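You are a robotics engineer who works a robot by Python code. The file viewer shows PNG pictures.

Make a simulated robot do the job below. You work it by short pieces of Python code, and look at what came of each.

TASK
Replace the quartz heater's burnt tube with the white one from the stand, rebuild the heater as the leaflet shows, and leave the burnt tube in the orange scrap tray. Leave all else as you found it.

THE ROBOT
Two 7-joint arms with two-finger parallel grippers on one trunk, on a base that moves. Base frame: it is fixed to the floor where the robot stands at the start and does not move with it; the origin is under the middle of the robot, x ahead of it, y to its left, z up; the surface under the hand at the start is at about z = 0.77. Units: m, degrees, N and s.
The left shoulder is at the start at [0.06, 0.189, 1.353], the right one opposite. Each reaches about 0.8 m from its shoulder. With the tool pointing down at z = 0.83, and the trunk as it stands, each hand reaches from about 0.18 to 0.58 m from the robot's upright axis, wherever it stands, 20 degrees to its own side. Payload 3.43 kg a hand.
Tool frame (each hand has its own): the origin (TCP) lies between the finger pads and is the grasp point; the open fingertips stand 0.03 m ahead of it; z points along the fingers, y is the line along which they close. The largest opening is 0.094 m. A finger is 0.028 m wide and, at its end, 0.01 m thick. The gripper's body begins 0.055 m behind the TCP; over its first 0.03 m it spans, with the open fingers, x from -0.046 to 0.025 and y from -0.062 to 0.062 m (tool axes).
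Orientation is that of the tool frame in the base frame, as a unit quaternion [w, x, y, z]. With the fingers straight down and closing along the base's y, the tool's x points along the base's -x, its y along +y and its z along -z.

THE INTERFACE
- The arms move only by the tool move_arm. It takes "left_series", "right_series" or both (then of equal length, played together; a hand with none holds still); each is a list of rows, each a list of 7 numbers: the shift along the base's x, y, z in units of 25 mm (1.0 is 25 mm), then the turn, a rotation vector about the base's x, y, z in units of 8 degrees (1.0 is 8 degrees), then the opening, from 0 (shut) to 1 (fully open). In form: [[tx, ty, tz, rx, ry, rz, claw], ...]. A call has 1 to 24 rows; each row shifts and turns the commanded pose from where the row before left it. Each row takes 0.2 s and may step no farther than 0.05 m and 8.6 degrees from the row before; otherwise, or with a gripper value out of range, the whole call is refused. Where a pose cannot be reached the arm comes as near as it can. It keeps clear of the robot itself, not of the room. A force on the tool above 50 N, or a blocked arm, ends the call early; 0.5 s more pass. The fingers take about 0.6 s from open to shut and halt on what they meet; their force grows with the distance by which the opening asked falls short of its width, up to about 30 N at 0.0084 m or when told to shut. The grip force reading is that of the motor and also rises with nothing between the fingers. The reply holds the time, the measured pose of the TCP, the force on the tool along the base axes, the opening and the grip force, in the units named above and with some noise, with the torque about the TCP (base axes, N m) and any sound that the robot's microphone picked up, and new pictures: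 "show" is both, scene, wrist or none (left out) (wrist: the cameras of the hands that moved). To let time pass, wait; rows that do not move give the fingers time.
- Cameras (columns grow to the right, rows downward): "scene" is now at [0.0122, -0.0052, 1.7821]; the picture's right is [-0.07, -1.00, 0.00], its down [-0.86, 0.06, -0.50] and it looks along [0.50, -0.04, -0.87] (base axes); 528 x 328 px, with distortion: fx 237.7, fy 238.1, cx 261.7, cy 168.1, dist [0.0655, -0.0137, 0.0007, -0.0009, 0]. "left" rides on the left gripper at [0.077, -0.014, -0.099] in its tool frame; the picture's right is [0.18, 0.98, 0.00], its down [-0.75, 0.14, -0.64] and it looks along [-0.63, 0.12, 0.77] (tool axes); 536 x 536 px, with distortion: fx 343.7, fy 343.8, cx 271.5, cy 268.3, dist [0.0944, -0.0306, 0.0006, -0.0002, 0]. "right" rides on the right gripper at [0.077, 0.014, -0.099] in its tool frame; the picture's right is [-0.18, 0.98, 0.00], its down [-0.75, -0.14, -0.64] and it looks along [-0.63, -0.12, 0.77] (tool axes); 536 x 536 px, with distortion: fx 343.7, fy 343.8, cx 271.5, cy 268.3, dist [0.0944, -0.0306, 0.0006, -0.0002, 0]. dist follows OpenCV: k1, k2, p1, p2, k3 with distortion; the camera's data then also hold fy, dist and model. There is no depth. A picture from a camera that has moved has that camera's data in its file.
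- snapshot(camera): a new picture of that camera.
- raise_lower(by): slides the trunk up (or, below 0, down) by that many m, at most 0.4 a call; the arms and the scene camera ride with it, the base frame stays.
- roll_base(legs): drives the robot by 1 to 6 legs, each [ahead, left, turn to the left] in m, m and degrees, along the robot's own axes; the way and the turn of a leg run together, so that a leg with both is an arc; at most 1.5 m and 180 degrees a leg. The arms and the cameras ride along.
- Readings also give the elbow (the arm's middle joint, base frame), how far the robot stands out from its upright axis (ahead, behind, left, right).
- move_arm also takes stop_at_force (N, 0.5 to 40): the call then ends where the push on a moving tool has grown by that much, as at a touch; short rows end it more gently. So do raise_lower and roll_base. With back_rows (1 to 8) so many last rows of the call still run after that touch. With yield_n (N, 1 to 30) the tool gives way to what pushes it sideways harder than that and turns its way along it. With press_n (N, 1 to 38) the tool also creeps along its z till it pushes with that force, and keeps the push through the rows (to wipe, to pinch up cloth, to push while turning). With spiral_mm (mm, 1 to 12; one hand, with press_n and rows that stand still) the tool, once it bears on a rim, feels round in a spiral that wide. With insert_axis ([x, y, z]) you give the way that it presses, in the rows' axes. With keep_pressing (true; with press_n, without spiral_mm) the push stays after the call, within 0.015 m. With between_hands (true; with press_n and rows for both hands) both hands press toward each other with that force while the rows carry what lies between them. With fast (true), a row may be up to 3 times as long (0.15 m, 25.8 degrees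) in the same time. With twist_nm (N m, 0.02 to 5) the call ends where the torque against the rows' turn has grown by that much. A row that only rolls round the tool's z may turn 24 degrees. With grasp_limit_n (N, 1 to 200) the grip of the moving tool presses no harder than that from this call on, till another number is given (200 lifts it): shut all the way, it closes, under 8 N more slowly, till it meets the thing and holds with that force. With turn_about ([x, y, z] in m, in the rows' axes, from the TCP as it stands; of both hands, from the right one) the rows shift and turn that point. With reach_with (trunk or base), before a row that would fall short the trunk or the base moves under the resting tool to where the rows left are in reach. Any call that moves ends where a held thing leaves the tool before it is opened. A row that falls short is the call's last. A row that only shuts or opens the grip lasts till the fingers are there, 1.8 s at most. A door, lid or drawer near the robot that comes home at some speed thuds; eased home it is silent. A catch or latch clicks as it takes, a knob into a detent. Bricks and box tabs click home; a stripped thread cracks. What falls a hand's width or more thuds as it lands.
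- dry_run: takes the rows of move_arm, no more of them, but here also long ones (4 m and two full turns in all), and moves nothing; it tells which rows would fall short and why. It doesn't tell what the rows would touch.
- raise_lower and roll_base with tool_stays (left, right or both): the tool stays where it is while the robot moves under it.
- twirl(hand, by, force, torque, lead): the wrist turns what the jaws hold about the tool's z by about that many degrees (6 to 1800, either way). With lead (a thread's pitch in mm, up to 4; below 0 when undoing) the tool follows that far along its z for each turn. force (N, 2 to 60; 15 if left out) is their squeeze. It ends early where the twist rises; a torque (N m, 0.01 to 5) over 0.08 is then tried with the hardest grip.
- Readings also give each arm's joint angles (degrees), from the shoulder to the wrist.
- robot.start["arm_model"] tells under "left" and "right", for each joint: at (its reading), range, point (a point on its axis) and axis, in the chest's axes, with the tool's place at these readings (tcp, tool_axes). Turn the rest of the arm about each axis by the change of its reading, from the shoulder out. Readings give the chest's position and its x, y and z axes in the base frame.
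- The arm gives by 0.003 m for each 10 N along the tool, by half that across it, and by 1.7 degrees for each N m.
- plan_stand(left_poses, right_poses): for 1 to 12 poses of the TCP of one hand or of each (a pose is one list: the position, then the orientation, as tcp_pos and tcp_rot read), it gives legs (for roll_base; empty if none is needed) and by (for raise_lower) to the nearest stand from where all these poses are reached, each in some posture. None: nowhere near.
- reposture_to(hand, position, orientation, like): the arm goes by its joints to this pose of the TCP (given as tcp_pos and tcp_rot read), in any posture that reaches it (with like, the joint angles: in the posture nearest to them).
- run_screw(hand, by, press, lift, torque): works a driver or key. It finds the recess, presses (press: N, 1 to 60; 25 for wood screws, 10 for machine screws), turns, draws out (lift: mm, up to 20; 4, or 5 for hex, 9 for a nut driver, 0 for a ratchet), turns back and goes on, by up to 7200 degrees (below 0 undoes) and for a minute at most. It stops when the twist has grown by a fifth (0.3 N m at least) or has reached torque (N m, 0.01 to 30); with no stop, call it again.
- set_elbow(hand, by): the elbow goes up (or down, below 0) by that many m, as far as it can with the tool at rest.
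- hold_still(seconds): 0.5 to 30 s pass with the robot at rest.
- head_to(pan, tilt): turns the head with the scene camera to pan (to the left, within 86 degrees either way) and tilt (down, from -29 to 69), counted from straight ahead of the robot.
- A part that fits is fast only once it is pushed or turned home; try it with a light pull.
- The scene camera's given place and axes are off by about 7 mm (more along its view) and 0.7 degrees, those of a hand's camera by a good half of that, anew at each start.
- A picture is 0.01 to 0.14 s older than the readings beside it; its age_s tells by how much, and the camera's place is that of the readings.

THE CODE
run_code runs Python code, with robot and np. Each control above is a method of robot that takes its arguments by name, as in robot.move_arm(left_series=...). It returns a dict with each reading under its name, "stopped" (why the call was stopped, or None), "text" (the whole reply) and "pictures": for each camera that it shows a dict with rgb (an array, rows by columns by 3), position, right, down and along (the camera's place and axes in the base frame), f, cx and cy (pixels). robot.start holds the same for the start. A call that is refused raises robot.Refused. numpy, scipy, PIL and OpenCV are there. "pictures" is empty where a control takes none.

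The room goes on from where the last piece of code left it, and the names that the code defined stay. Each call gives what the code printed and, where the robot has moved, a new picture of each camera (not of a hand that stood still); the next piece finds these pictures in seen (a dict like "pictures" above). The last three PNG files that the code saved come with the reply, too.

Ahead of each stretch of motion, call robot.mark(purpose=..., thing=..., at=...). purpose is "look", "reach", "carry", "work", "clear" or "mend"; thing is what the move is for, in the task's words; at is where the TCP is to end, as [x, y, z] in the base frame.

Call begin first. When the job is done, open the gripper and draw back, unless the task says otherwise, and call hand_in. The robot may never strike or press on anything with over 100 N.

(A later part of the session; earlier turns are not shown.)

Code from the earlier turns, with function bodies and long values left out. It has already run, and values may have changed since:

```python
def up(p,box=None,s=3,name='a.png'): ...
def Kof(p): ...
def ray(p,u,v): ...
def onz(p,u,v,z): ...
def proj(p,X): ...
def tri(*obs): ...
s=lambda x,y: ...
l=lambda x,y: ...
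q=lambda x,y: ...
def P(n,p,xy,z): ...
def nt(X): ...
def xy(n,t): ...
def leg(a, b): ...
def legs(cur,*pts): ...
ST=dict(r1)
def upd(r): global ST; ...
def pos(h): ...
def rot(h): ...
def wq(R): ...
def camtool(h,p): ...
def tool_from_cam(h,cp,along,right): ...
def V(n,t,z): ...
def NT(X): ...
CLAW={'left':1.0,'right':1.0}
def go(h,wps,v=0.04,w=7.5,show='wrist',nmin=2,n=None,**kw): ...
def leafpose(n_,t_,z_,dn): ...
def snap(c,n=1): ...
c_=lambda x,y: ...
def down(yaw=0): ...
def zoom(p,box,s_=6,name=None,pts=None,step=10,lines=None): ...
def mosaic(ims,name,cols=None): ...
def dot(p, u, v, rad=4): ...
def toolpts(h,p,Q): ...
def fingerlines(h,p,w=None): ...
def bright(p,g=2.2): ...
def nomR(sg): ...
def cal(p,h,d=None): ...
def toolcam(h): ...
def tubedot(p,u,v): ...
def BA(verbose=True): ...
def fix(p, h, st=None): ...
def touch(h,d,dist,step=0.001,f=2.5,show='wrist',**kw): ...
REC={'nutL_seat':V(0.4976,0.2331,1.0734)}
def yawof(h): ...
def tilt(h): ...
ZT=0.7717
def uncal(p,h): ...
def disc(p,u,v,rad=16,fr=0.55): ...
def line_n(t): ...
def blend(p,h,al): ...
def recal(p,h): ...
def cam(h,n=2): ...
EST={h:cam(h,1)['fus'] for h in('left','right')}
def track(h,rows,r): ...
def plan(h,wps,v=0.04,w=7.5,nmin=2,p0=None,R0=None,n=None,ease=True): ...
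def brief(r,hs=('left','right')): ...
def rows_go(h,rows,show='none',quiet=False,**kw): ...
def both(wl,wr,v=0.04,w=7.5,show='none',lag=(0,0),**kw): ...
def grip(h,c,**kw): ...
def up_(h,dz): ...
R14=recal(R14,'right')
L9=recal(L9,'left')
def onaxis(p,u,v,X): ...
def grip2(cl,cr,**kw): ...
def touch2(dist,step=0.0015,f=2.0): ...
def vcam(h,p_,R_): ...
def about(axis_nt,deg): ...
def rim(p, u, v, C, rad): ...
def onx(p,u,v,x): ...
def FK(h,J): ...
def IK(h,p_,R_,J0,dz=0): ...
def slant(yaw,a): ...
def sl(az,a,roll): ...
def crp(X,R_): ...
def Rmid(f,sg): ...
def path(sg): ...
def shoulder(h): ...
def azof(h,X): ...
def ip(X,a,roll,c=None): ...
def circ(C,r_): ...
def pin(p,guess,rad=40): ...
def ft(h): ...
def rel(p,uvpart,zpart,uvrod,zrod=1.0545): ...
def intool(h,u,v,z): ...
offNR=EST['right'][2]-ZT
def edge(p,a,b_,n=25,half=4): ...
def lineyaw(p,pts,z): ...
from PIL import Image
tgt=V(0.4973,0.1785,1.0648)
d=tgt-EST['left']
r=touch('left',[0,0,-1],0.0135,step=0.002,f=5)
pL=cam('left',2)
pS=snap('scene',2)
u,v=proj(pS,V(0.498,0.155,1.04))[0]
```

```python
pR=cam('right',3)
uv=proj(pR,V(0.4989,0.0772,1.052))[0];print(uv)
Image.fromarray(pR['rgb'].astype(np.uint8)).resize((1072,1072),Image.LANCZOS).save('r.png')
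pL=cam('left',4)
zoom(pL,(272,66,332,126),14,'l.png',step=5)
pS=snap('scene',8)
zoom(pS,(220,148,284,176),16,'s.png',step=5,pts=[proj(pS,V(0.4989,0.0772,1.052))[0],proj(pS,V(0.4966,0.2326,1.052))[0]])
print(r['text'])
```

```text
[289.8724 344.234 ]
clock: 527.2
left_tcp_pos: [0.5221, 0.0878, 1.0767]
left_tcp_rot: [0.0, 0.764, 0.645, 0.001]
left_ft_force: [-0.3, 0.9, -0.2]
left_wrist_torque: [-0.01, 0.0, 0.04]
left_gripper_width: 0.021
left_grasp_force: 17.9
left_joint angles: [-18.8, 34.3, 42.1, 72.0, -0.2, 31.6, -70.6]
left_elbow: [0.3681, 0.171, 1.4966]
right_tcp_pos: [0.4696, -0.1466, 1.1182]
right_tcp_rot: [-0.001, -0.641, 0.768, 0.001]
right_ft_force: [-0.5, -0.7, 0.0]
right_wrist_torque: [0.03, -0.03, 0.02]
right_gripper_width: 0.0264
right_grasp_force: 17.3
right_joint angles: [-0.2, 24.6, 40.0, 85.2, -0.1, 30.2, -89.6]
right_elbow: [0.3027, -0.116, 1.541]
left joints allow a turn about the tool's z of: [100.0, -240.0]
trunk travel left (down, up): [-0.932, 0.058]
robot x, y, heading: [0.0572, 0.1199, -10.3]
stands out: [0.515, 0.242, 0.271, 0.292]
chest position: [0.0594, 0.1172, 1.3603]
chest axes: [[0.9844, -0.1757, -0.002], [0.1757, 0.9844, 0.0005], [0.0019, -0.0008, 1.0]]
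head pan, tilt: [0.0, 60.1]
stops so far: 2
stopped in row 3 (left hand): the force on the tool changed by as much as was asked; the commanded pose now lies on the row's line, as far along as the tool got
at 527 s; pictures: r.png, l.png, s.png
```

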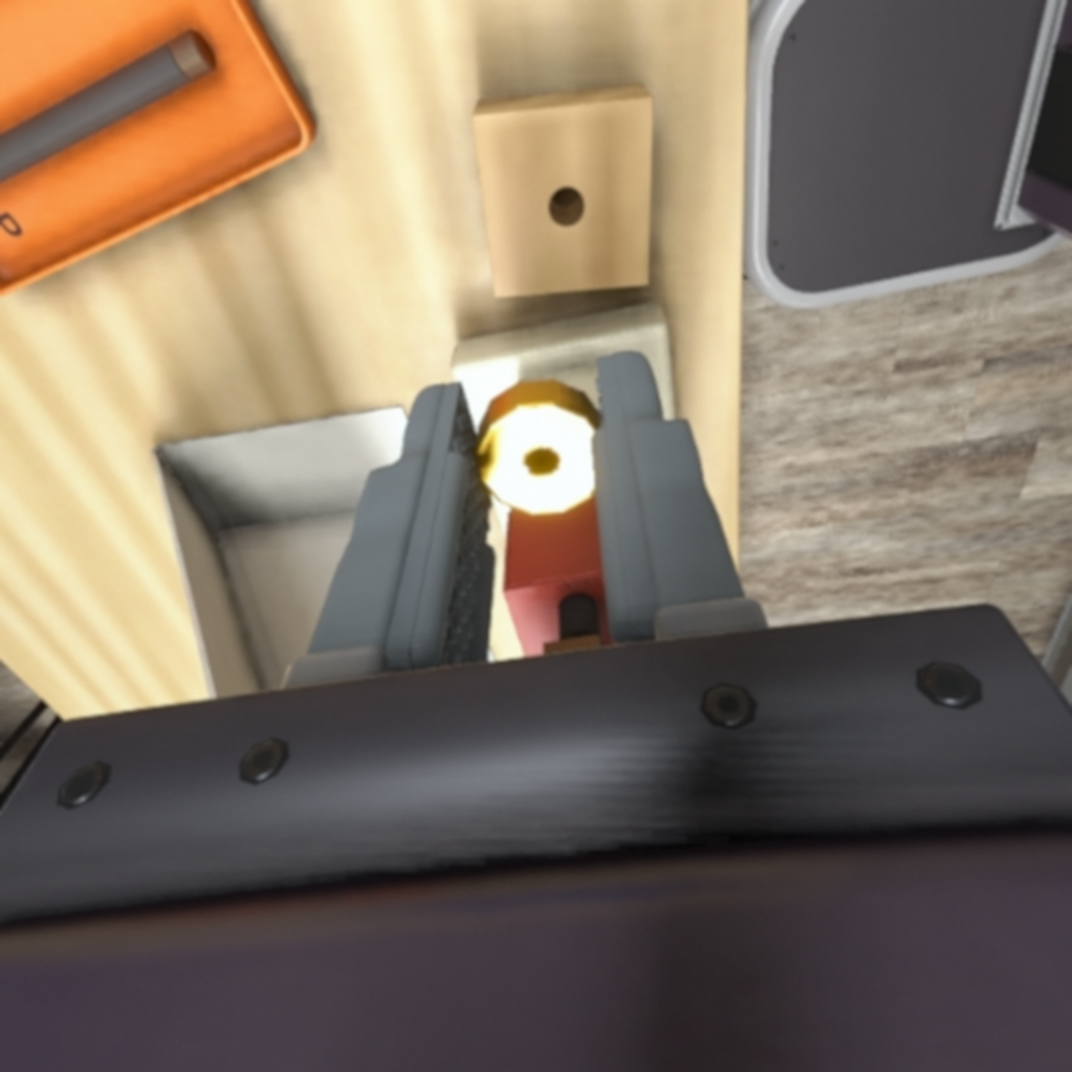

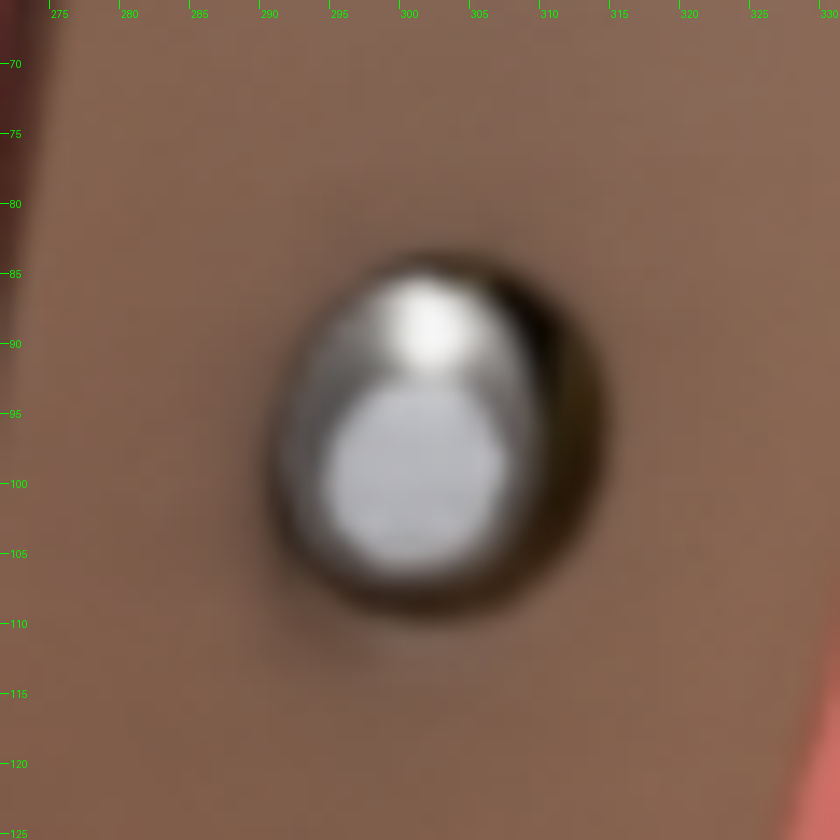

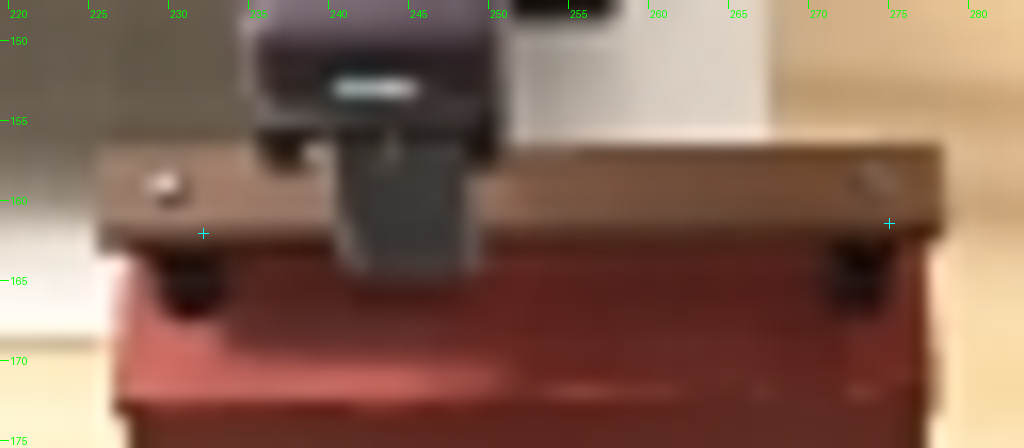

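```python
zoom(pR,(255,280,315,335),14,'r.png',step=5,lines=[proj(pR,circ(V(0.4989,0.0772,1.031),0.008))])
d=V(-0.0005,0,-0.002)-V(0,0,0)
rows=[[*(d/2/0.025).tolist(),0,0,0,0]]*2+[[0,0,0,0,0,0,0]]*3
r=rows_go('left',rows); print(ft('left'))
pL=cam('left',4); print(NT(pL['fus']))
zoom(pL,(272,66,332,126),14,'l.png',step=5)
```

```text
left est [0.4972 0.178  1.0749] read [0.4971 0.1775 1.0749] yaw -89.56 tilt [ 0.25 -0.06] F [-0.18, 0.27, -0.52] T [0.02, -0.01, 0.0] w 0.021 g 17.8
 * stops so far : 2
('F', array([-0.22,  0.23, -0.52]), 'T', array([ 0.02, -0.01,  0.  ]))
[0.4967 0.1779 1.0752]
at 528 s; pictures: scene, r.png, l.png
```

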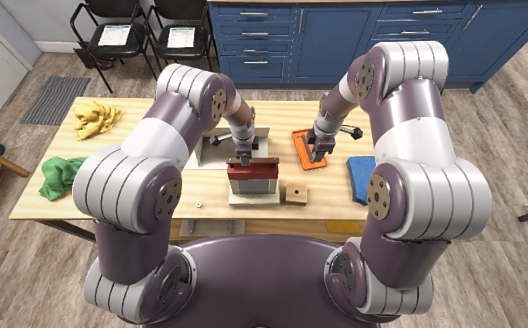

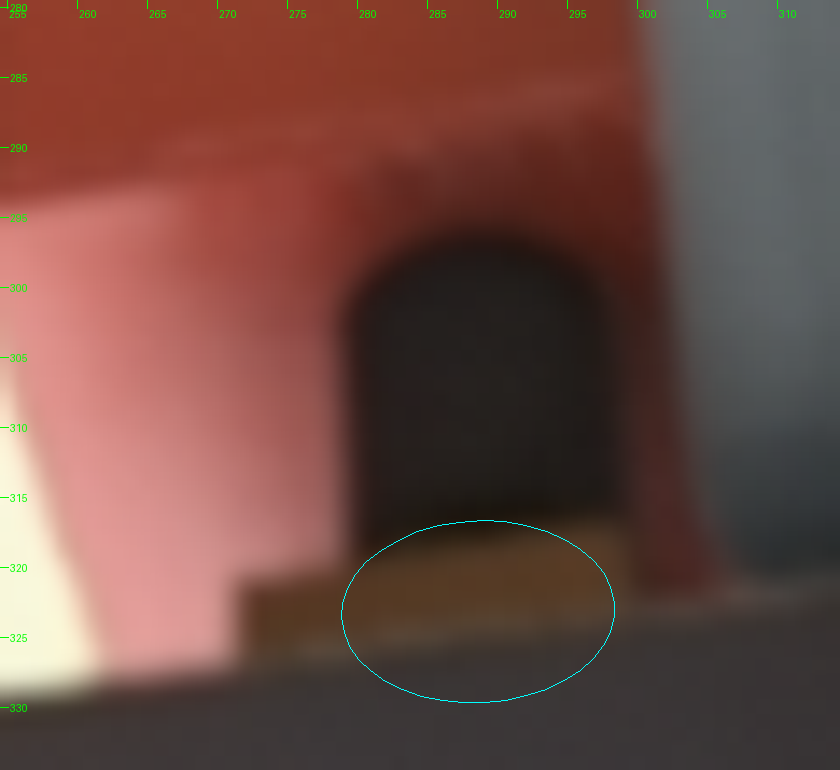

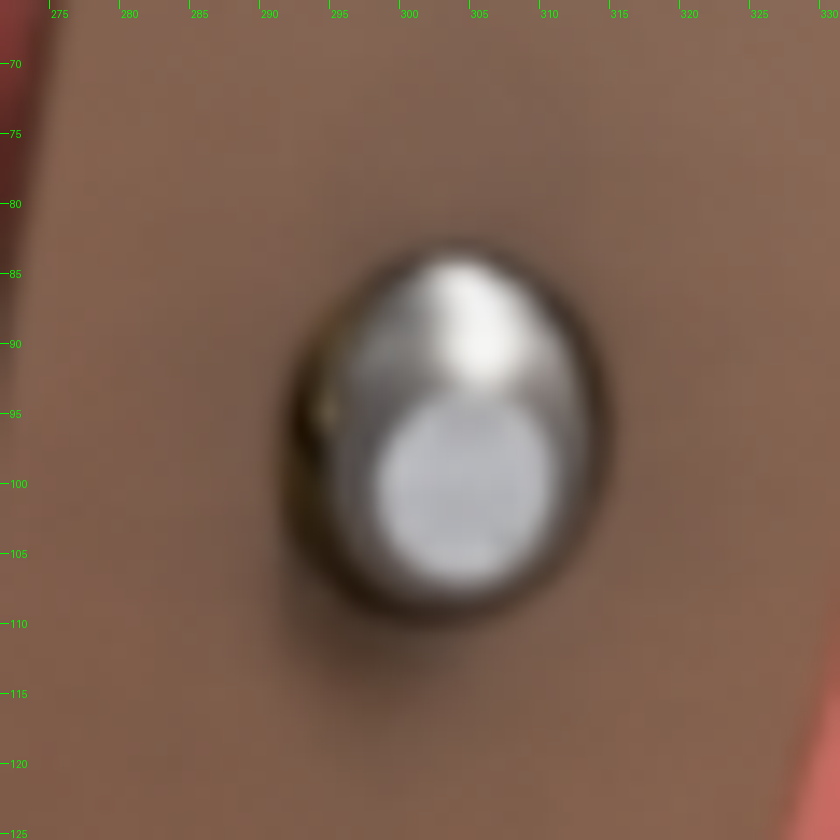

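```python
EST['left']=pL['fus']
r=touch('left',[0,0,-1],0.012,step=0.002,f=6)
pL=cam('left',3); print(NT(pL['fus']))
pR=cam('right',3)
a=zoom(pL,(262,56,342,136),9,step=10); b=zoom(pR,(245,265,325,345),9,step=10)
mosaic([a,b],'l.png',2)
```

```text
STOPPED stopped in row 6 (left hand): the force on the tool changed by as much as was asked; the commanded pose now lies on the row's line, as far along as the tool got
left est [0.4975 0.1782 1.0664] read [0.4996 0.1782 1.0667] yaw -89.56 tilt [0.07 0.09] F [0.3, 1.3, 0.7] T [0.08, -0.03, -0.01] w 0.021 g 17.9
 * stops so far : 2
[0.4983 0.1784 1.0664]
at 530 s; pictures: scene, left, l.png
```

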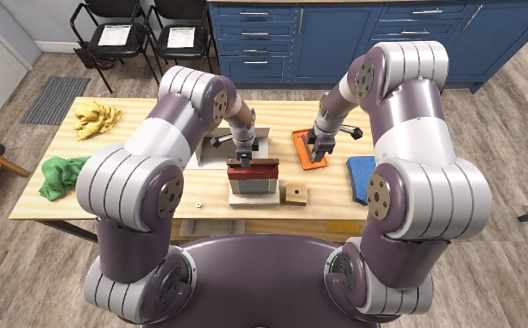

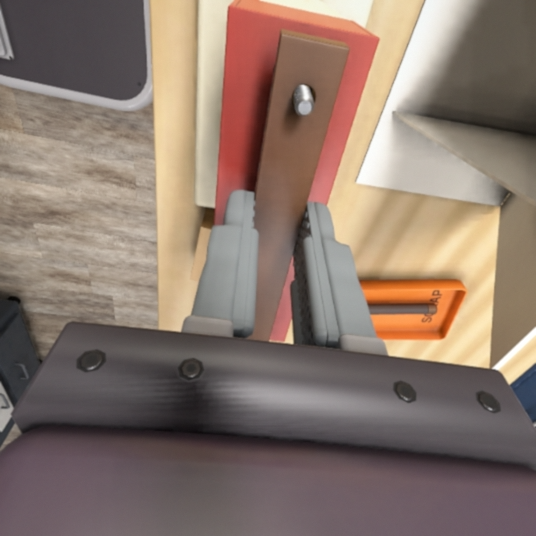

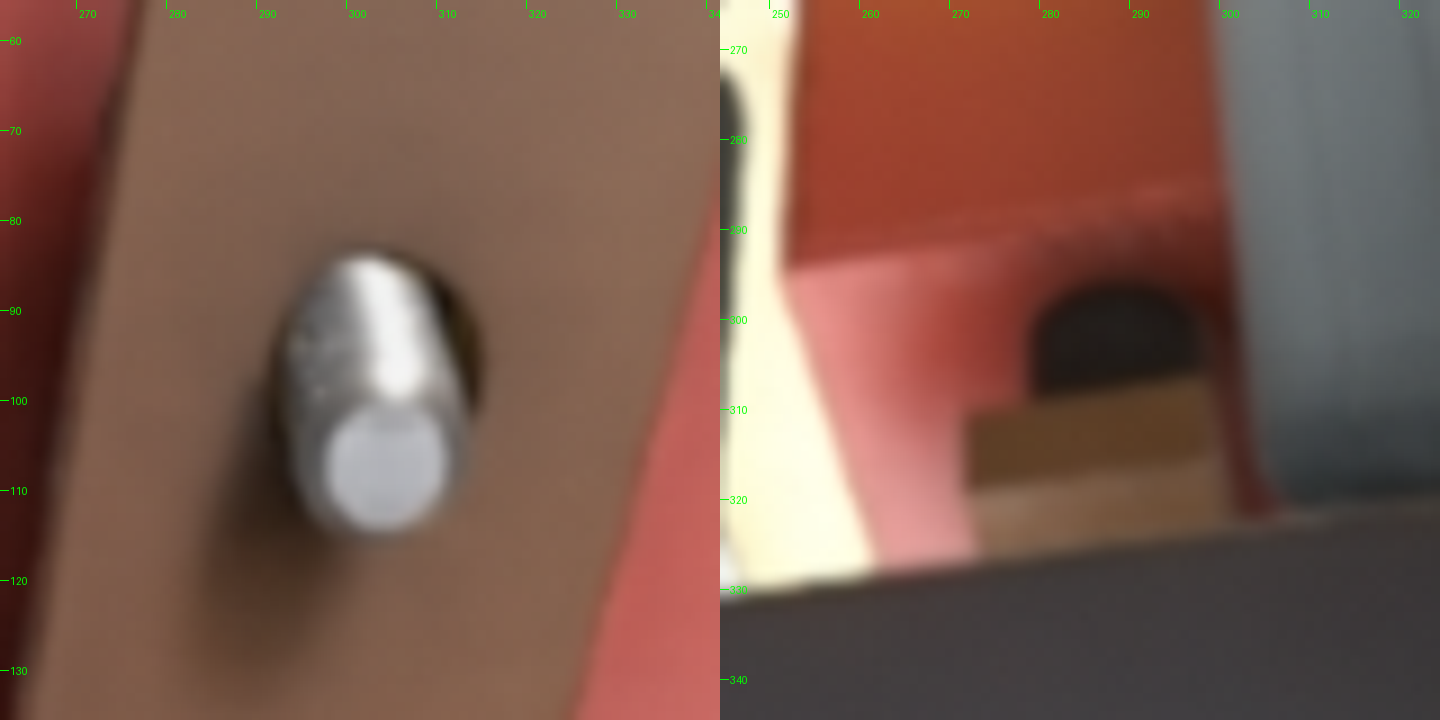

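```python
EST['left']=pL['fus']
nl=np.array(REC['nutL_tab']); hovL=nl+np.array([0,0,0.04])
robot.mark(purpose='clear',thing='brown handle',at=(EST['left']+[0,0,0.046]).tolist())
grip('left',0.42)
p0=EST['left'].copy()
go('left',[(p0+[0,0,0.046],None,0.45)],v=0.025)
hovR=V(0.4989,0.0772,1.113)
robot.mark(purpose='reach',thing='left brass thumb nut',at=hovL.tolist())
r=both([(V(0.45,0.36,1.10),down(-89.3),0.55),(V(0.4368,0.3989,1.0),down(-89.3),0.55),(hovL,down(-89.3),0.55)],[(hovR,down(90.8),0.0)],v=0.04,lag=(0,4))
pL=cam('left',3); pR=cam('right',3); print(NT(pL['fus']),NT(pR['fus']))
a=zoom(pL,(215,120,335,260),6,step=10,pts=[proj(pL,np.array([nl[0],nl[1],ZT+0.0138]))[0]]); b=zoom(pR,(210,130,330,270),6,step=10,pts=[proj(pR,V(0.4989,0.0772,1.0545))[0]])
mosaic([a,b],'l.png',2)
```

```text
left est [0.498  0.1776 1.067 ] read [0.4982 0.1763 1.0674] yaw -89.56 tilt [0.07 0.09] F [0.14, 0.17, 0.14] T [0.0, 0.03, 0.01] w 0.0392 g 0.1
 * stops so far : 2
left est [0.4976 0.1785 1.1129] read [0.4972 0.1795 1.1121] yaw -89.56 tilt [0.07 0.09] F [0.0, 0.2, 0.4] T [0.02, 0.03, -0.03] w 0.0424 g 0.0
 * stops so far : 2
left est [0.4367 0.3982 0.8434] read [0.437  0.3977 0.8428] yaw -89.07 tilt [0. 0.] F [-0.1, 0.1, -0.1] T [-0.01, 0.02, 0.01] w 0.0514 g 0.1
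right est [0.4983 0.0775 1.1128] read [0.4971 0.0773 1.1125] yaw 90.77 tilt [-0.16 -0.02] F [-0.6, -0.1, 0.2] T [0.03, -0.01, 0.0] w 0.0264 g 17.9
 * stops so far : 2
[0.4366 0.3976 0.8426] [0.4978 0.0777 1.1126]
at 536 s; pictures: scene, right, left, l.png
```

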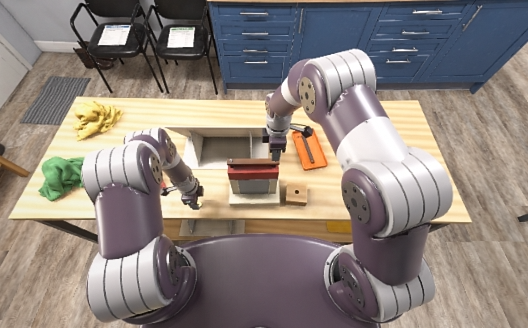

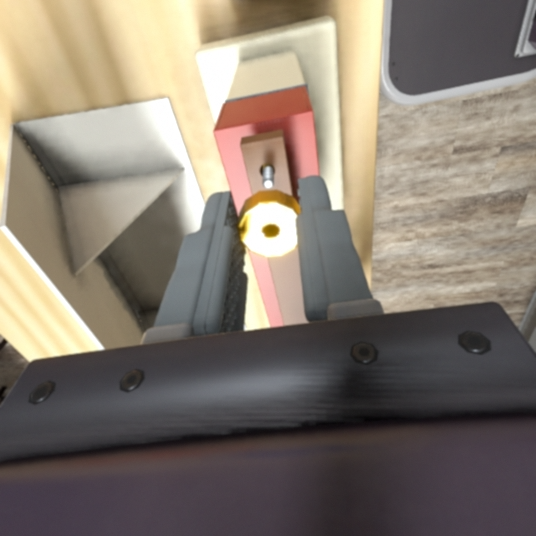

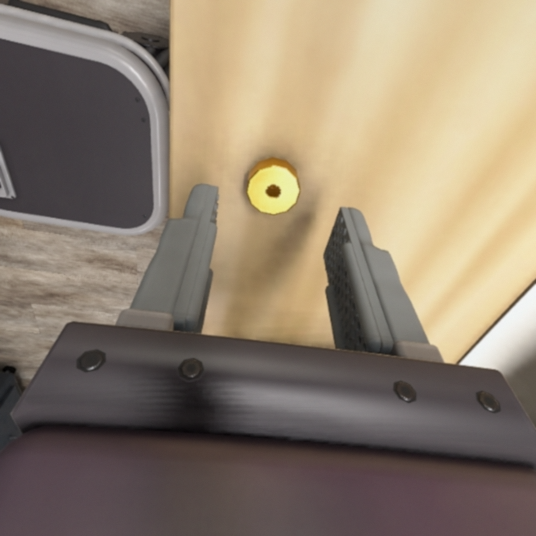

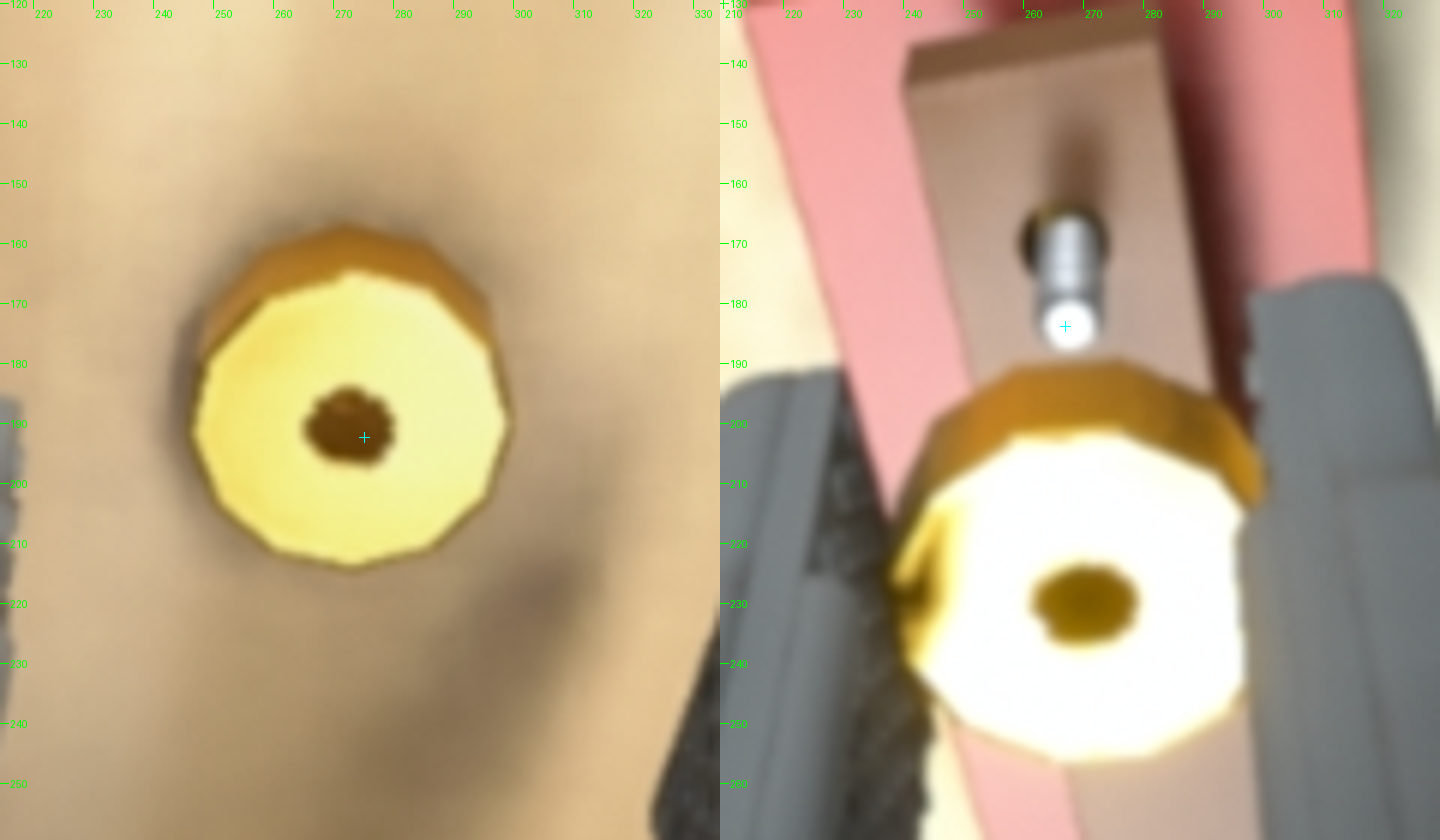

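```python
EST['left']=pL['fus'];EST['right']=pR['fus']
nL=onz(pL,272.8,190.6,ZT+0.0138); print('left nut',NT(nL))
print('on axis L', NT(onz(L9,277,238.7,1.0548)-L9.get('fus',np.zeros(3))), NT(onz(L9,274.5,237.4,1.0548)-L9.get('fus',np.zeros(3))))
print('intool L', intool('left',274.5,237.4,0.0187), 'R', intool('right',270.3,230.3,offNR-0.0138), intool('right',269.8,226.5,0.0187))
dR=rel(pR,(270.3,230.3),EST['right'][2]-offNR+0.0138,(267.7,183.6))
print({k:(NT(v) if isinstance(v,np.ndarray) and v.shape==(3,) else v) for k,v in REC.items()})
print(ST['right joints allow a turn about the tool\'s z of'],ST['right_joint angles'])
```

```text
left nut [0.4354 0.3996 0.7855]
on axis L [-0.0019  0.0006 -0.0167] [-0.0024 -0.0005 -0.0167]
intool L [ 0.0007 -0.0002  0.0187] R [-0.0004  0.0001  0.0179] [0.0009 0.0002 0.0187]
part [0.4976 0.0781 1.0946] rod [0.4986 0.0771 1.0545] d [ 0.001  -0.0009 -0.    ]
{'nutL_seat': array([0.4976, 0.2331, 1.0734]), 'nutL_tab': array([0.4368, 0.3989, 0.8042]), 'nutR_seat': array([0.4984, 0.0767, 1.073 ]), 'nutR_tab': array([ 0.424 , -0.2284,  0.8037]), 'handle_seat': (array([0.5199, 0.0886, 1.0643]), Rotation.from_matrix(array([[ 0.1649,  0.9863,  0.0005],
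                            [ 0.9863, -0.1649,  0.0056],
                            [ 0.0056, -0.0005, -1.    ]]))), 'handle_up': (array([0.5199, 0.0887, 1.0927]), Rotation.from_matrix(array([[ 0.1649,  0.9863,  0.0005],
                            [ 0.9863, -0.1649,  0.0056],
                            [ 0.0056, -0.0005, -1.    ]]))), 'handle_tab': (array([0.6022, 0.3297, 0.8037]), Rotation.from_matrix(array([[ 0.1649,  0.9863, -0.0031],
                            [ 0.9863, -0.1649, -0.0026],
                            [-0.0031, -0.0026, -1.    ]]))), 'spL_seat': (array([0.5293, 0.1413, 1.0435]), Rotation.from_matrix(array([[ 0.1579,  0.9875,  0.0041],
                            [ 0.9875, -0.1579, -0.0017],
                            [-0.0011,  0.0043, -1.    ]]))), 'spR_seat': (array([ 0.5052, -0.0111,  1.0446]), Rotation.from_matrix(array([[-0.1622, -0.9868,  0.0026],
                            [-0.9868,  0.1622, -0.0031],
                            [ 0.0026, -0.0031, -1.    ]]))), 'spL_tab': (array([0.4914, 0.2683, 0.8041]), Rotation.from_matrix(array([[ 0.1649,  0.9863, -0.0015],
                            [ 0.9863, -0.1649, -0.0013],
                            [-0.0015, -0.0013, -1.    ]]))), 'spR_tab': (array([ 0.3857, -0.2515,  0.8051]), Rotation.from_matrix(array([[-0.1634, -0.9866,  0.    ],
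                            [-0.9866,  0.1634,  0.    ],
                            [-0.    ,  0.    , -1.    ]]))), 'cover_seat': (array([0.5141, 0.0429, 1.0236]), Rotation.from_matrix(array([[-0.1594, -0.9872, -0.0033],
                            [-0.9872,  0.1594, -0.0054],
                            [ 0.0059,  0.0024, -1.    ]]))), 'cover_up': (array([0.5138, 0.042 , 1.0703]), Rotation.from_matrix(array([[-0.1607, -0.987 , -0.0002],
                            [-0.987 ,  0.1607, -0.0028],
                            [ 0.0028, -0.0002, -1.    ]]))), 'cover_tab': (array([ 0.4944, -0.2899,  0.8404]), Rotation.from_matrix(array([[-0.1622, -0.9868, -0.0002],
                            [-0.9868,  0.1622, -0.0028],
                            [ 0.0028, -0.0002, -1.    ]]))), 'link_seat': (array([0.517 , 0.0653, 1.0184]), Rotation.from_matrix(array([[ 0.1649,  0.9863, -0.0015],
                            [ 0.9863, -0.1649, -0.0013],
                            [-0.0015, -0.0013, -1.    ]]))), 'link_up': (array([0.5163, 0.0653, 1.0343]), Rotation.from_matrix(array([[ 0.1649,  0.9863, -0.0028],
                            [ 0.9863, -0.1649,  0.0002],
                            [-0.0002, -0.0028, -1.    ]]))), 'cap_seat': (array([0.5123, 0.0395, 1.0052]), Rotation.from_matrix(array([[-0.165 , -0.9863,  0.0036],
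                            [-0.9863,  0.1649, -0.0074],
                            [ 0.0067, -0.0048, -1.    ]]))), 'cap_tab': (array([ 0.3957, -0.2022,  0.807 ]), Rotation.from_matrix(array([[-0.1649, -0.9863,  0.0033],
                            [-0.9863,  0.1649,  0.0054],
                            [-0.0059, -0.0024, -1.    ]]))), 'burnt_seat': (array([0.49  , 0.0427, 0.9869]), Rotation.from_matrix(array([[-0.5268,  0.1659,  0.8336],
                            [ 0.0889,  0.9861, -0.14  ],
                            [-0.8453,  0.0004, -0.5343]]))), 'new_stand': (array([ 0.4659, -0.1145,  0.9528]), Rotation.from_matrix(array([[-0.1622, -0.9868,  0.0015],
                            [-0.9868,  0.1622,  0.0013],
                            [-0.0015, -0.0013, -1.    ]])))}
[240.0, -100.0] [-19.1, 31.5, 36.4, 77.9, 0.1, 34.2, -71.8]
at 536 s; pictures: none, as the robot has not moved
```

```python
gl=np.array([nL[0],nL[1],0.8042]); hr=EST['right']+dR; hr[2]=1.0925
robot.mark(purpose='reach',thing='left brass thumb nut',at=gl.tolist())
r=both([(gl,down(-89.3),0.5)],[(hr,down(90.8),0.0)],v=0.011)
pL=cam('left',3); pR=cam('right',3); print(NT(pL['fus']),NT(pR['fus']))
a=zoom(pL,(215,160,335,300),6,step=10,pts=[(274.5,237.4)]); b=zoom(pR,(210,130,330,270),6,step=10,pts=[proj(pR,V(0.4986,0.0771,1.041))[0]])
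mosaic([a,b],'l.png',2)
```

```text
left est [0.4351 0.4    0.8047] read [0.4348 0.4005 0.8048] yaw -89.56 tilt [ 0.35 -0.29] F [0.5, 0.3, 0.1] T [0.02, 0.0, 0.0] w 0.0469 g 0.1
right est [0.4988 0.0761 1.0922] read [0.4981 0.0757 1.0914] yaw 90.77 tilt [ 0.34 -0.13] F [0.5, -0.4, -1.5] T [-0.02, 0.03, -0.01] w 0.0264 g 17.5
 * stops so far : 2
[0.4349 0.4003 0.8051] [0.4988 0.0754 1.0919]
at 537 s; pictures: scene, right, left, l.png
```

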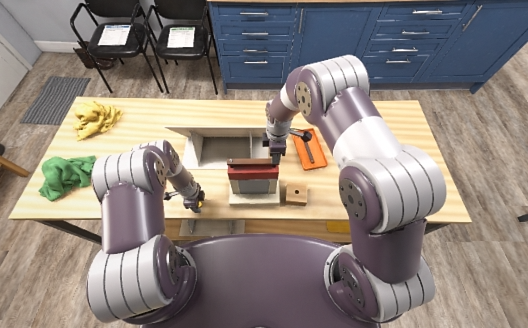

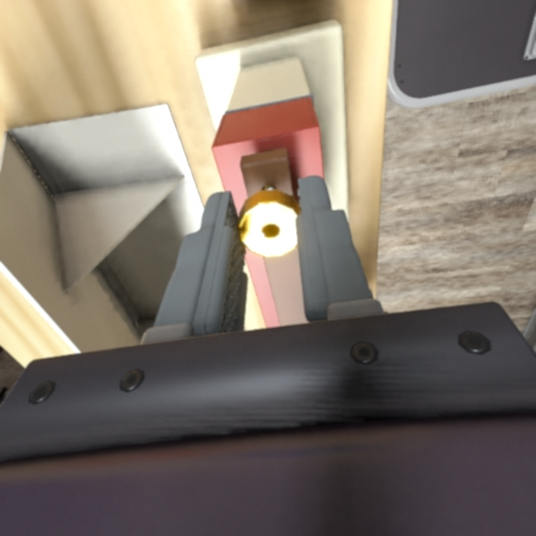

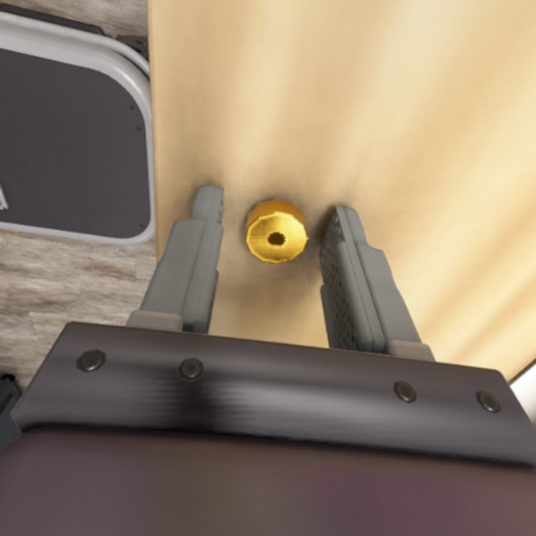

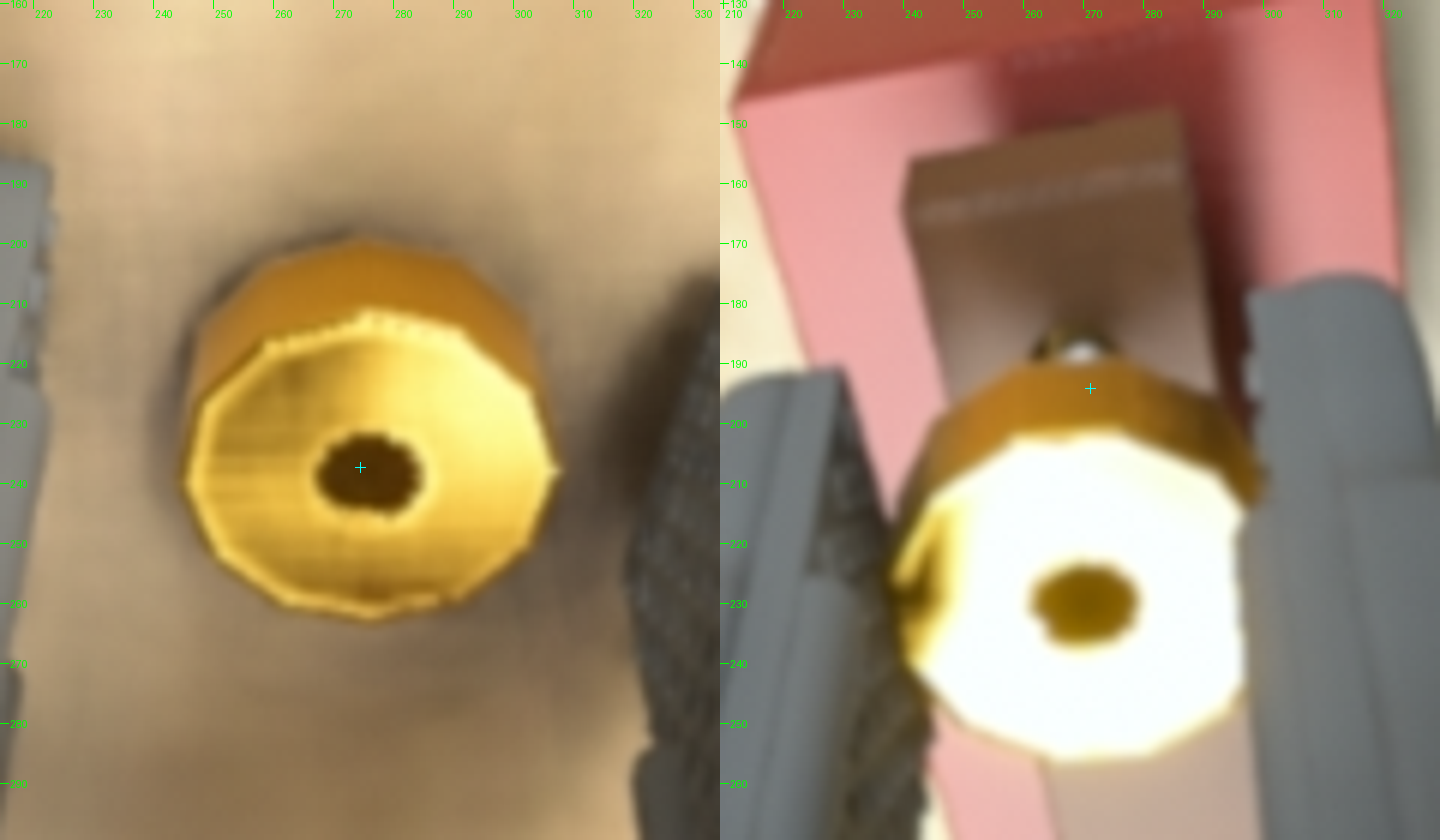

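```python
EST['left']=pL['fus']
pR2=pR
grip('left',0.0,grasp_limit_n=20)
pL=cam('left',3); print(NT(pL['fus'])); offNL=pL['fus'][2]-ZT; print('offNL',offNL)
a=zoom(pL,(215,160,335,300),6,step=10,pts=[(274.5,237.4)])
pR=cam('right',6); print(NT(pR['fus']))
b=zoom(pR,(230,140,300,215),11.2,step=5,lines=[proj(pR,circ(V(0.4986,0.0771,1.041),0.0037))])
mosaic([a,b],'l.png',2)
print('nut',NT(onz(pR,270.3,230.3,pR['fus'][2]-offNR+0.0138)))
for uv in [(239,165.5),(286.5,158),(268.5,183)]: print(NT(onz(pR,*uv,1.041)))
```

```text
left est [0.4346 0.4001 0.8052] read [0.4349 0.4    0.8048] yaw -89.72 tilt [-0.06 -0.25] F [0.08, 0.02, 0.28] T [-0.02, -0.01, -0.03] w 0.0263 g 17.8
 * stops so far : 2
[0.4343 0.3999 0.8052]
offNL 0.03354837948490241
[0.4989 0.0754 1.0919]
nut [0.4988 0.0758 1.074 ]
[0.5107 0.0606 1.041 ]
[0.489  0.0608 1.041 ]
[0.499  0.0712 1.041 ]
at 539 s; pictures: scene, left, l.png
```

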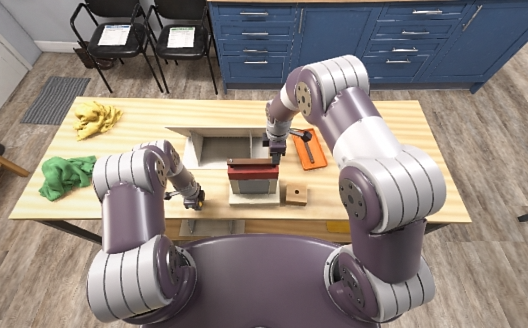

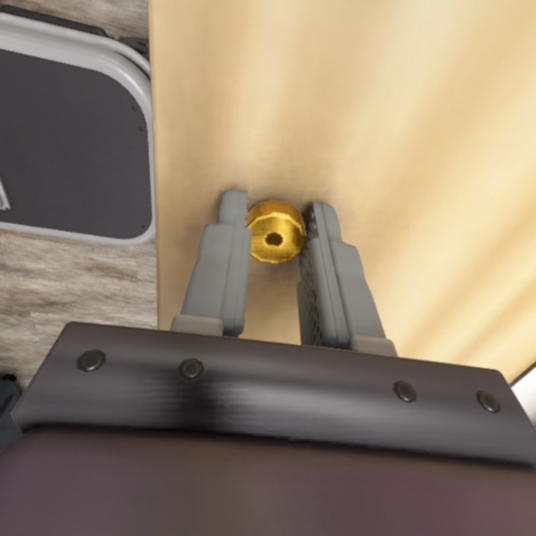

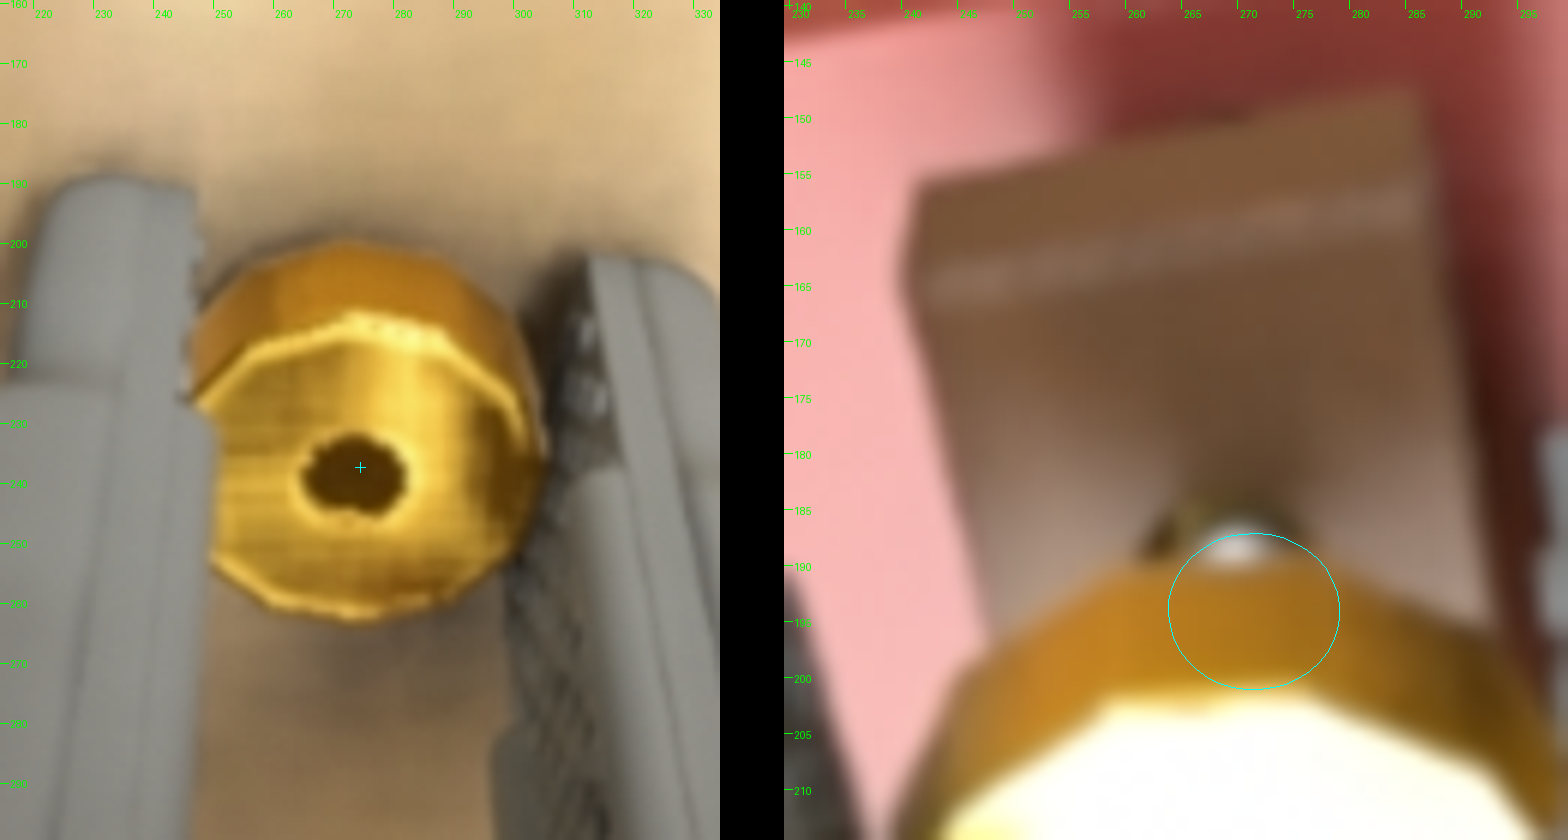

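```python
p1=dict(pR); p1['position']=np.array(pR['position'])+(V(0.4978,0.0777,1.1126)-pR['fus'])
rod1=onz(p1,267.7,183.6,1.0545)
A=[onz(p1,*uv,z) for uv,z in [((240,144.5),1.041),((283,136),1.041),((266.8,163.3),1.041),((241,137.3),1.0323),((266.8,165.4),1.041)]]
B=[onz(pR,*uv,z) for uv,z in [((239.8,165),1.041),((287.3,157),1.041),((269,183),1.041),((241.5,155.7),1.0323),((269.5,186),1.041)]]
nut=onz(pR,270.3,230.3,pR['fus'][2]-offNR+0.0138)
for a_,b_ in zip(A,B): print(NT(b_+rod1-a_), NT(b_+rod1-a_-nut))
print(tilt('right'))
```

```text
[0.4991 0.0765 1.0545] [ 0.0003  0.0007 -0.0195]
[0.499  0.077  1.0545] [ 0.0002  0.0012 -0.0195]
[0.499  0.0758 1.0545] [ 0.0002 -0.0001 -0.0195]
[0.4988 0.0763 1.0545] [-0.      0.0004 -0.0195]
[0.4988 0.0762 1.0545] [ 0.      0.0004 -0.0195]
[ 0.3382 -0.1307]
at 539 s; pictures: none, as the robot has not moved
```

```python
EST['left']=pL['fus'];EST['right']=pR['fus']
waitL=V(0.488,0.365,1.115)
robot.mark(purpose='carry',thing='left brass thumb nut',at=waitL.tolist())
go('left',[(up_('left',0.06),None,0.0),(V(0.45,0.39,1.03),down(-89.3),0.0),(waitL,down(-89.3),0.0)],v=0.04)
robot.mark(purpose='carry',thing='right brass thumb nut',at=V(0.4989,0.076,1.077).tolist())
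s=V(0.00015,0.0005,0)-V(0,0,0)
rows=[[*((s+[0,0,-0.001])/0.025).tolist(),0,0,0,0]]+[[0,0,-0.001/0.025,0,0,0,0]]*17
r=rows_go('right',rows,stop_at_force=4)
pR=cam('right',3); print(NT(pR['fus']))
zoom(pR,(210,150,330,290),7,'r.png',step=10)
```

```text
left est [0.489  0.3649 1.1157] read [0.4909 0.3645 1.1157] yaw -89.14 tilt [ 0.41 -0.04] F [0.7, -0.1, -1.1] T [-0.01, -0.02, -0.01] w 0.0263 g 17.9
 * stops so far : 2
STOPPED stopped in row 7 (right hand): the force on the tool changed by as much as was asked; the commanded pose now lies on the row's line, as far along as the tool got
right est [0.4991 0.0755 1.089 ] read [0.499  0.0752 1.0891] yaw 90.77 tilt [ 0.34 -0.13] F [-0.7, 0.0, -0.9] T [-0.01, 0.03, 0.01] w 0.0264 g 18.0
 * stops so far : 2
[0.4992 0.0755 1.089 ]
at 543 s; pictures: scene, right, left, r.png
```

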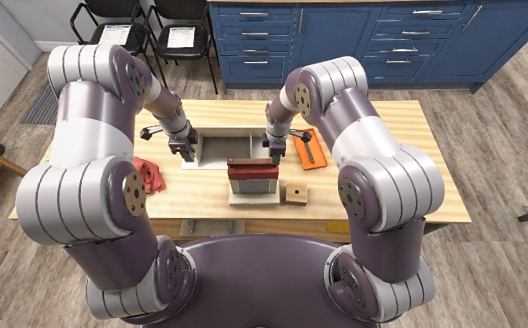

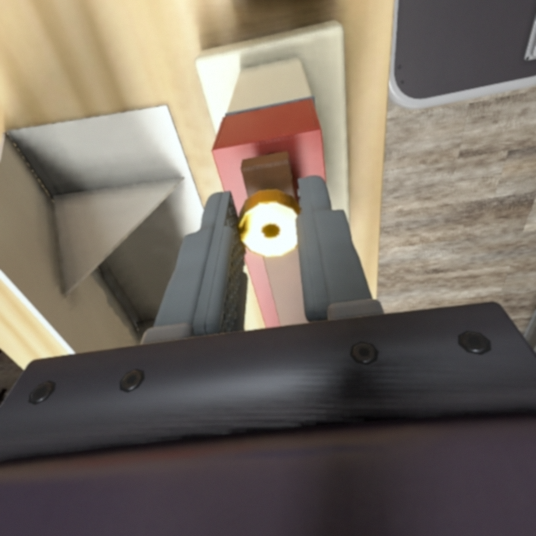

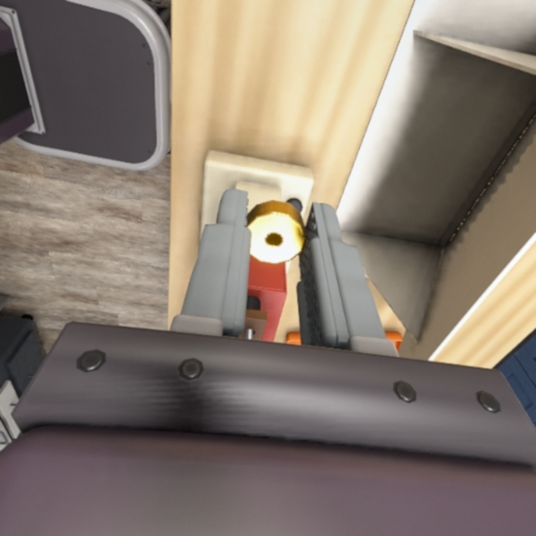

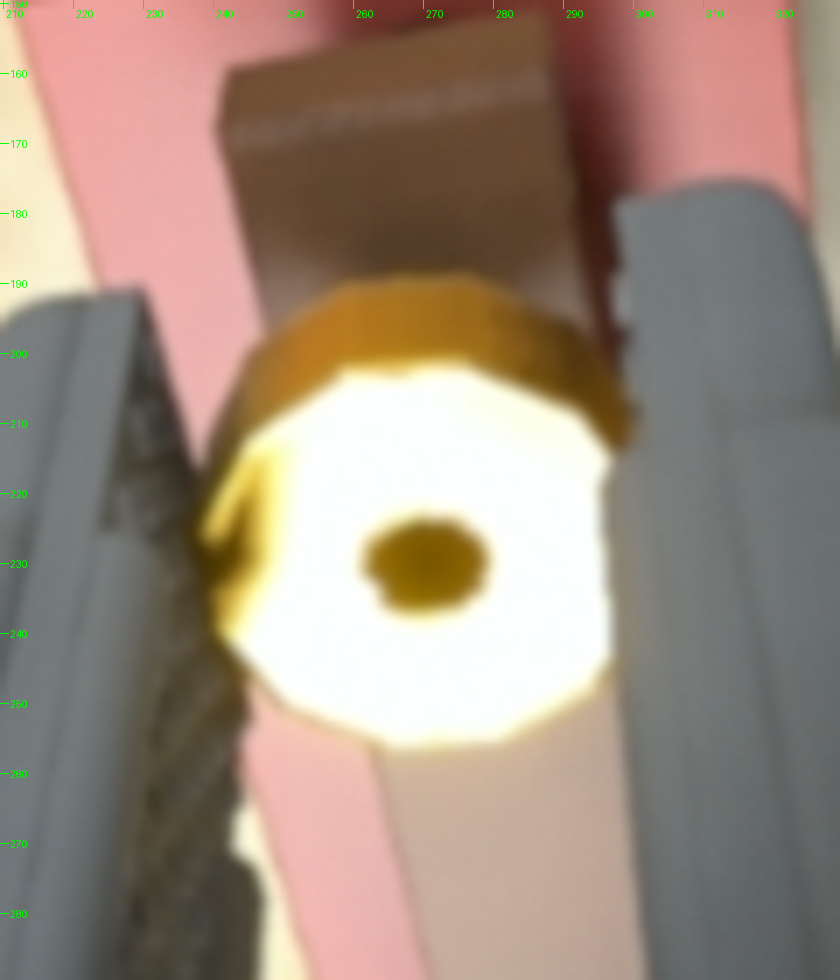

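```python
EST['right']=pR['fus']
s=V(-0.0005,0.001,0.0003)-V(0,0,0)
rows=[[*(s/0.025).tolist(),0,0,0,0],[0,0,0,0,0,0,0]]+[[0,0,-0.001/0.025,0,0,0,0]]*16
r=rows_go('right',rows,stop_at_force=5)
pR=cam('right',3); print(NT(pR['fus']))
zoom(pR,(210,150,330,290),7,'r.png',step=10)
```

```text
STOPPED stopped in row 5 (right hand): the force on the tool changed by as much as was asked; the commanded pose now lies on the row's line, as far along as the tool got
right est [0.4992 0.0764 1.0892] read [0.4985 0.0777 1.0891] yaw 90.77 tilt [ 0.34 -0.13] F [-0.4, 0.5, -1.2] T [0.0, -0.02, -0.02] w 0.0264 g 17.2
 * stops so far : 2
[0.4992 0.0774 1.0892]
at 544 s; pictures: scene, r.png
```

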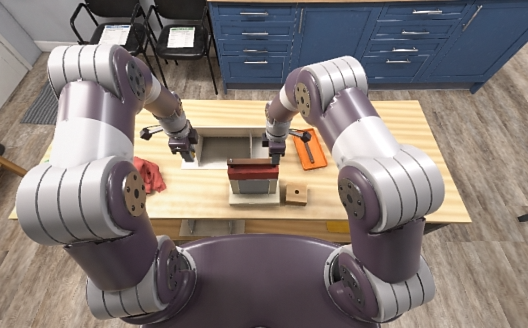

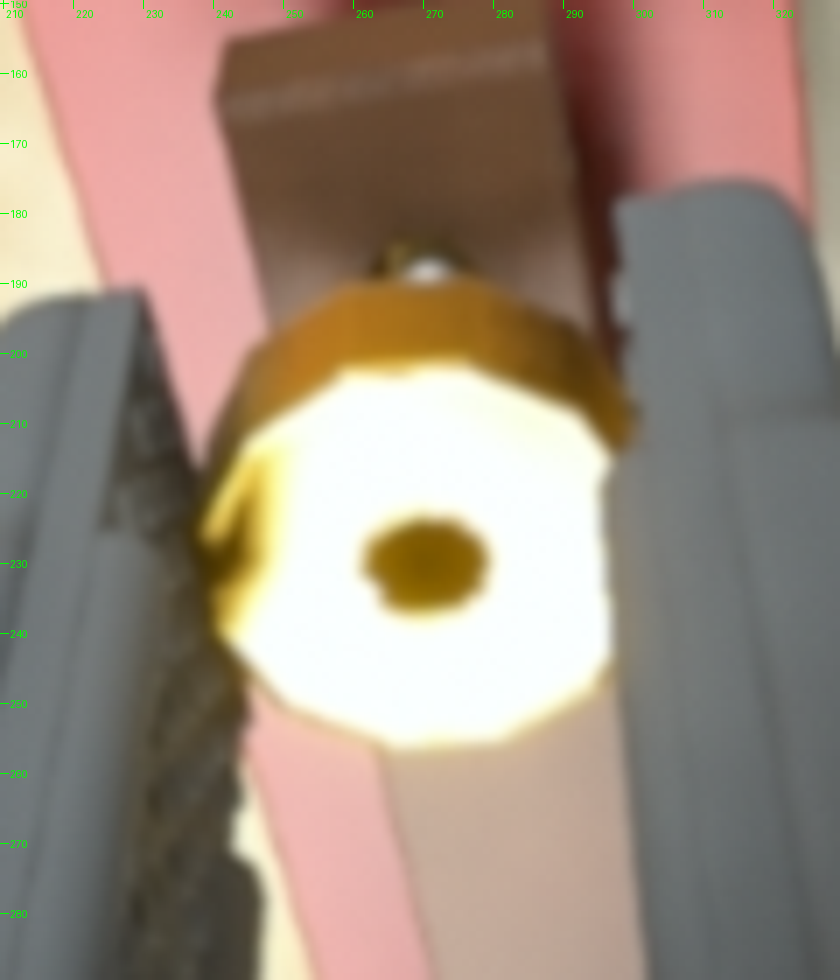

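```python
pR=cam('right',8); print(NT(pR['fus']), tilt('right'))
nut=onz(pR,270.3,230.3,pR['fus'][2]-offNR+0.0138); print('nut',NT(nut))
ax=lambda z: np.array([nut[0],nut[1],z])
b=zoom(pR,(232,140,304,212),11,step=5,lines=[proj(pR,circ(ax(1.041),0.003)),proj(pR,np.array([ax(1.02),ax(1.08)]))])
print('R14',NT(R14['fus']) if 'fus' in R14 else None, NT(np.array(R14['position'])), NT(np.array(pR['position'])))
a=zoom(R14,(210,150,330,270),6.6,step=10)
mosaic([b,a],'l.png',2)
```

```text
[0.4992 0.0774 1.0892] [ 0.3382 -0.1307]
nut [0.499  0.0778 1.0713]
R14 [0.4993 0.0768 1.0734] [0.4225 0.0918 1.1731] [0.485  0.0007 1.189 ]
at 544 s; pictures: l.png
```

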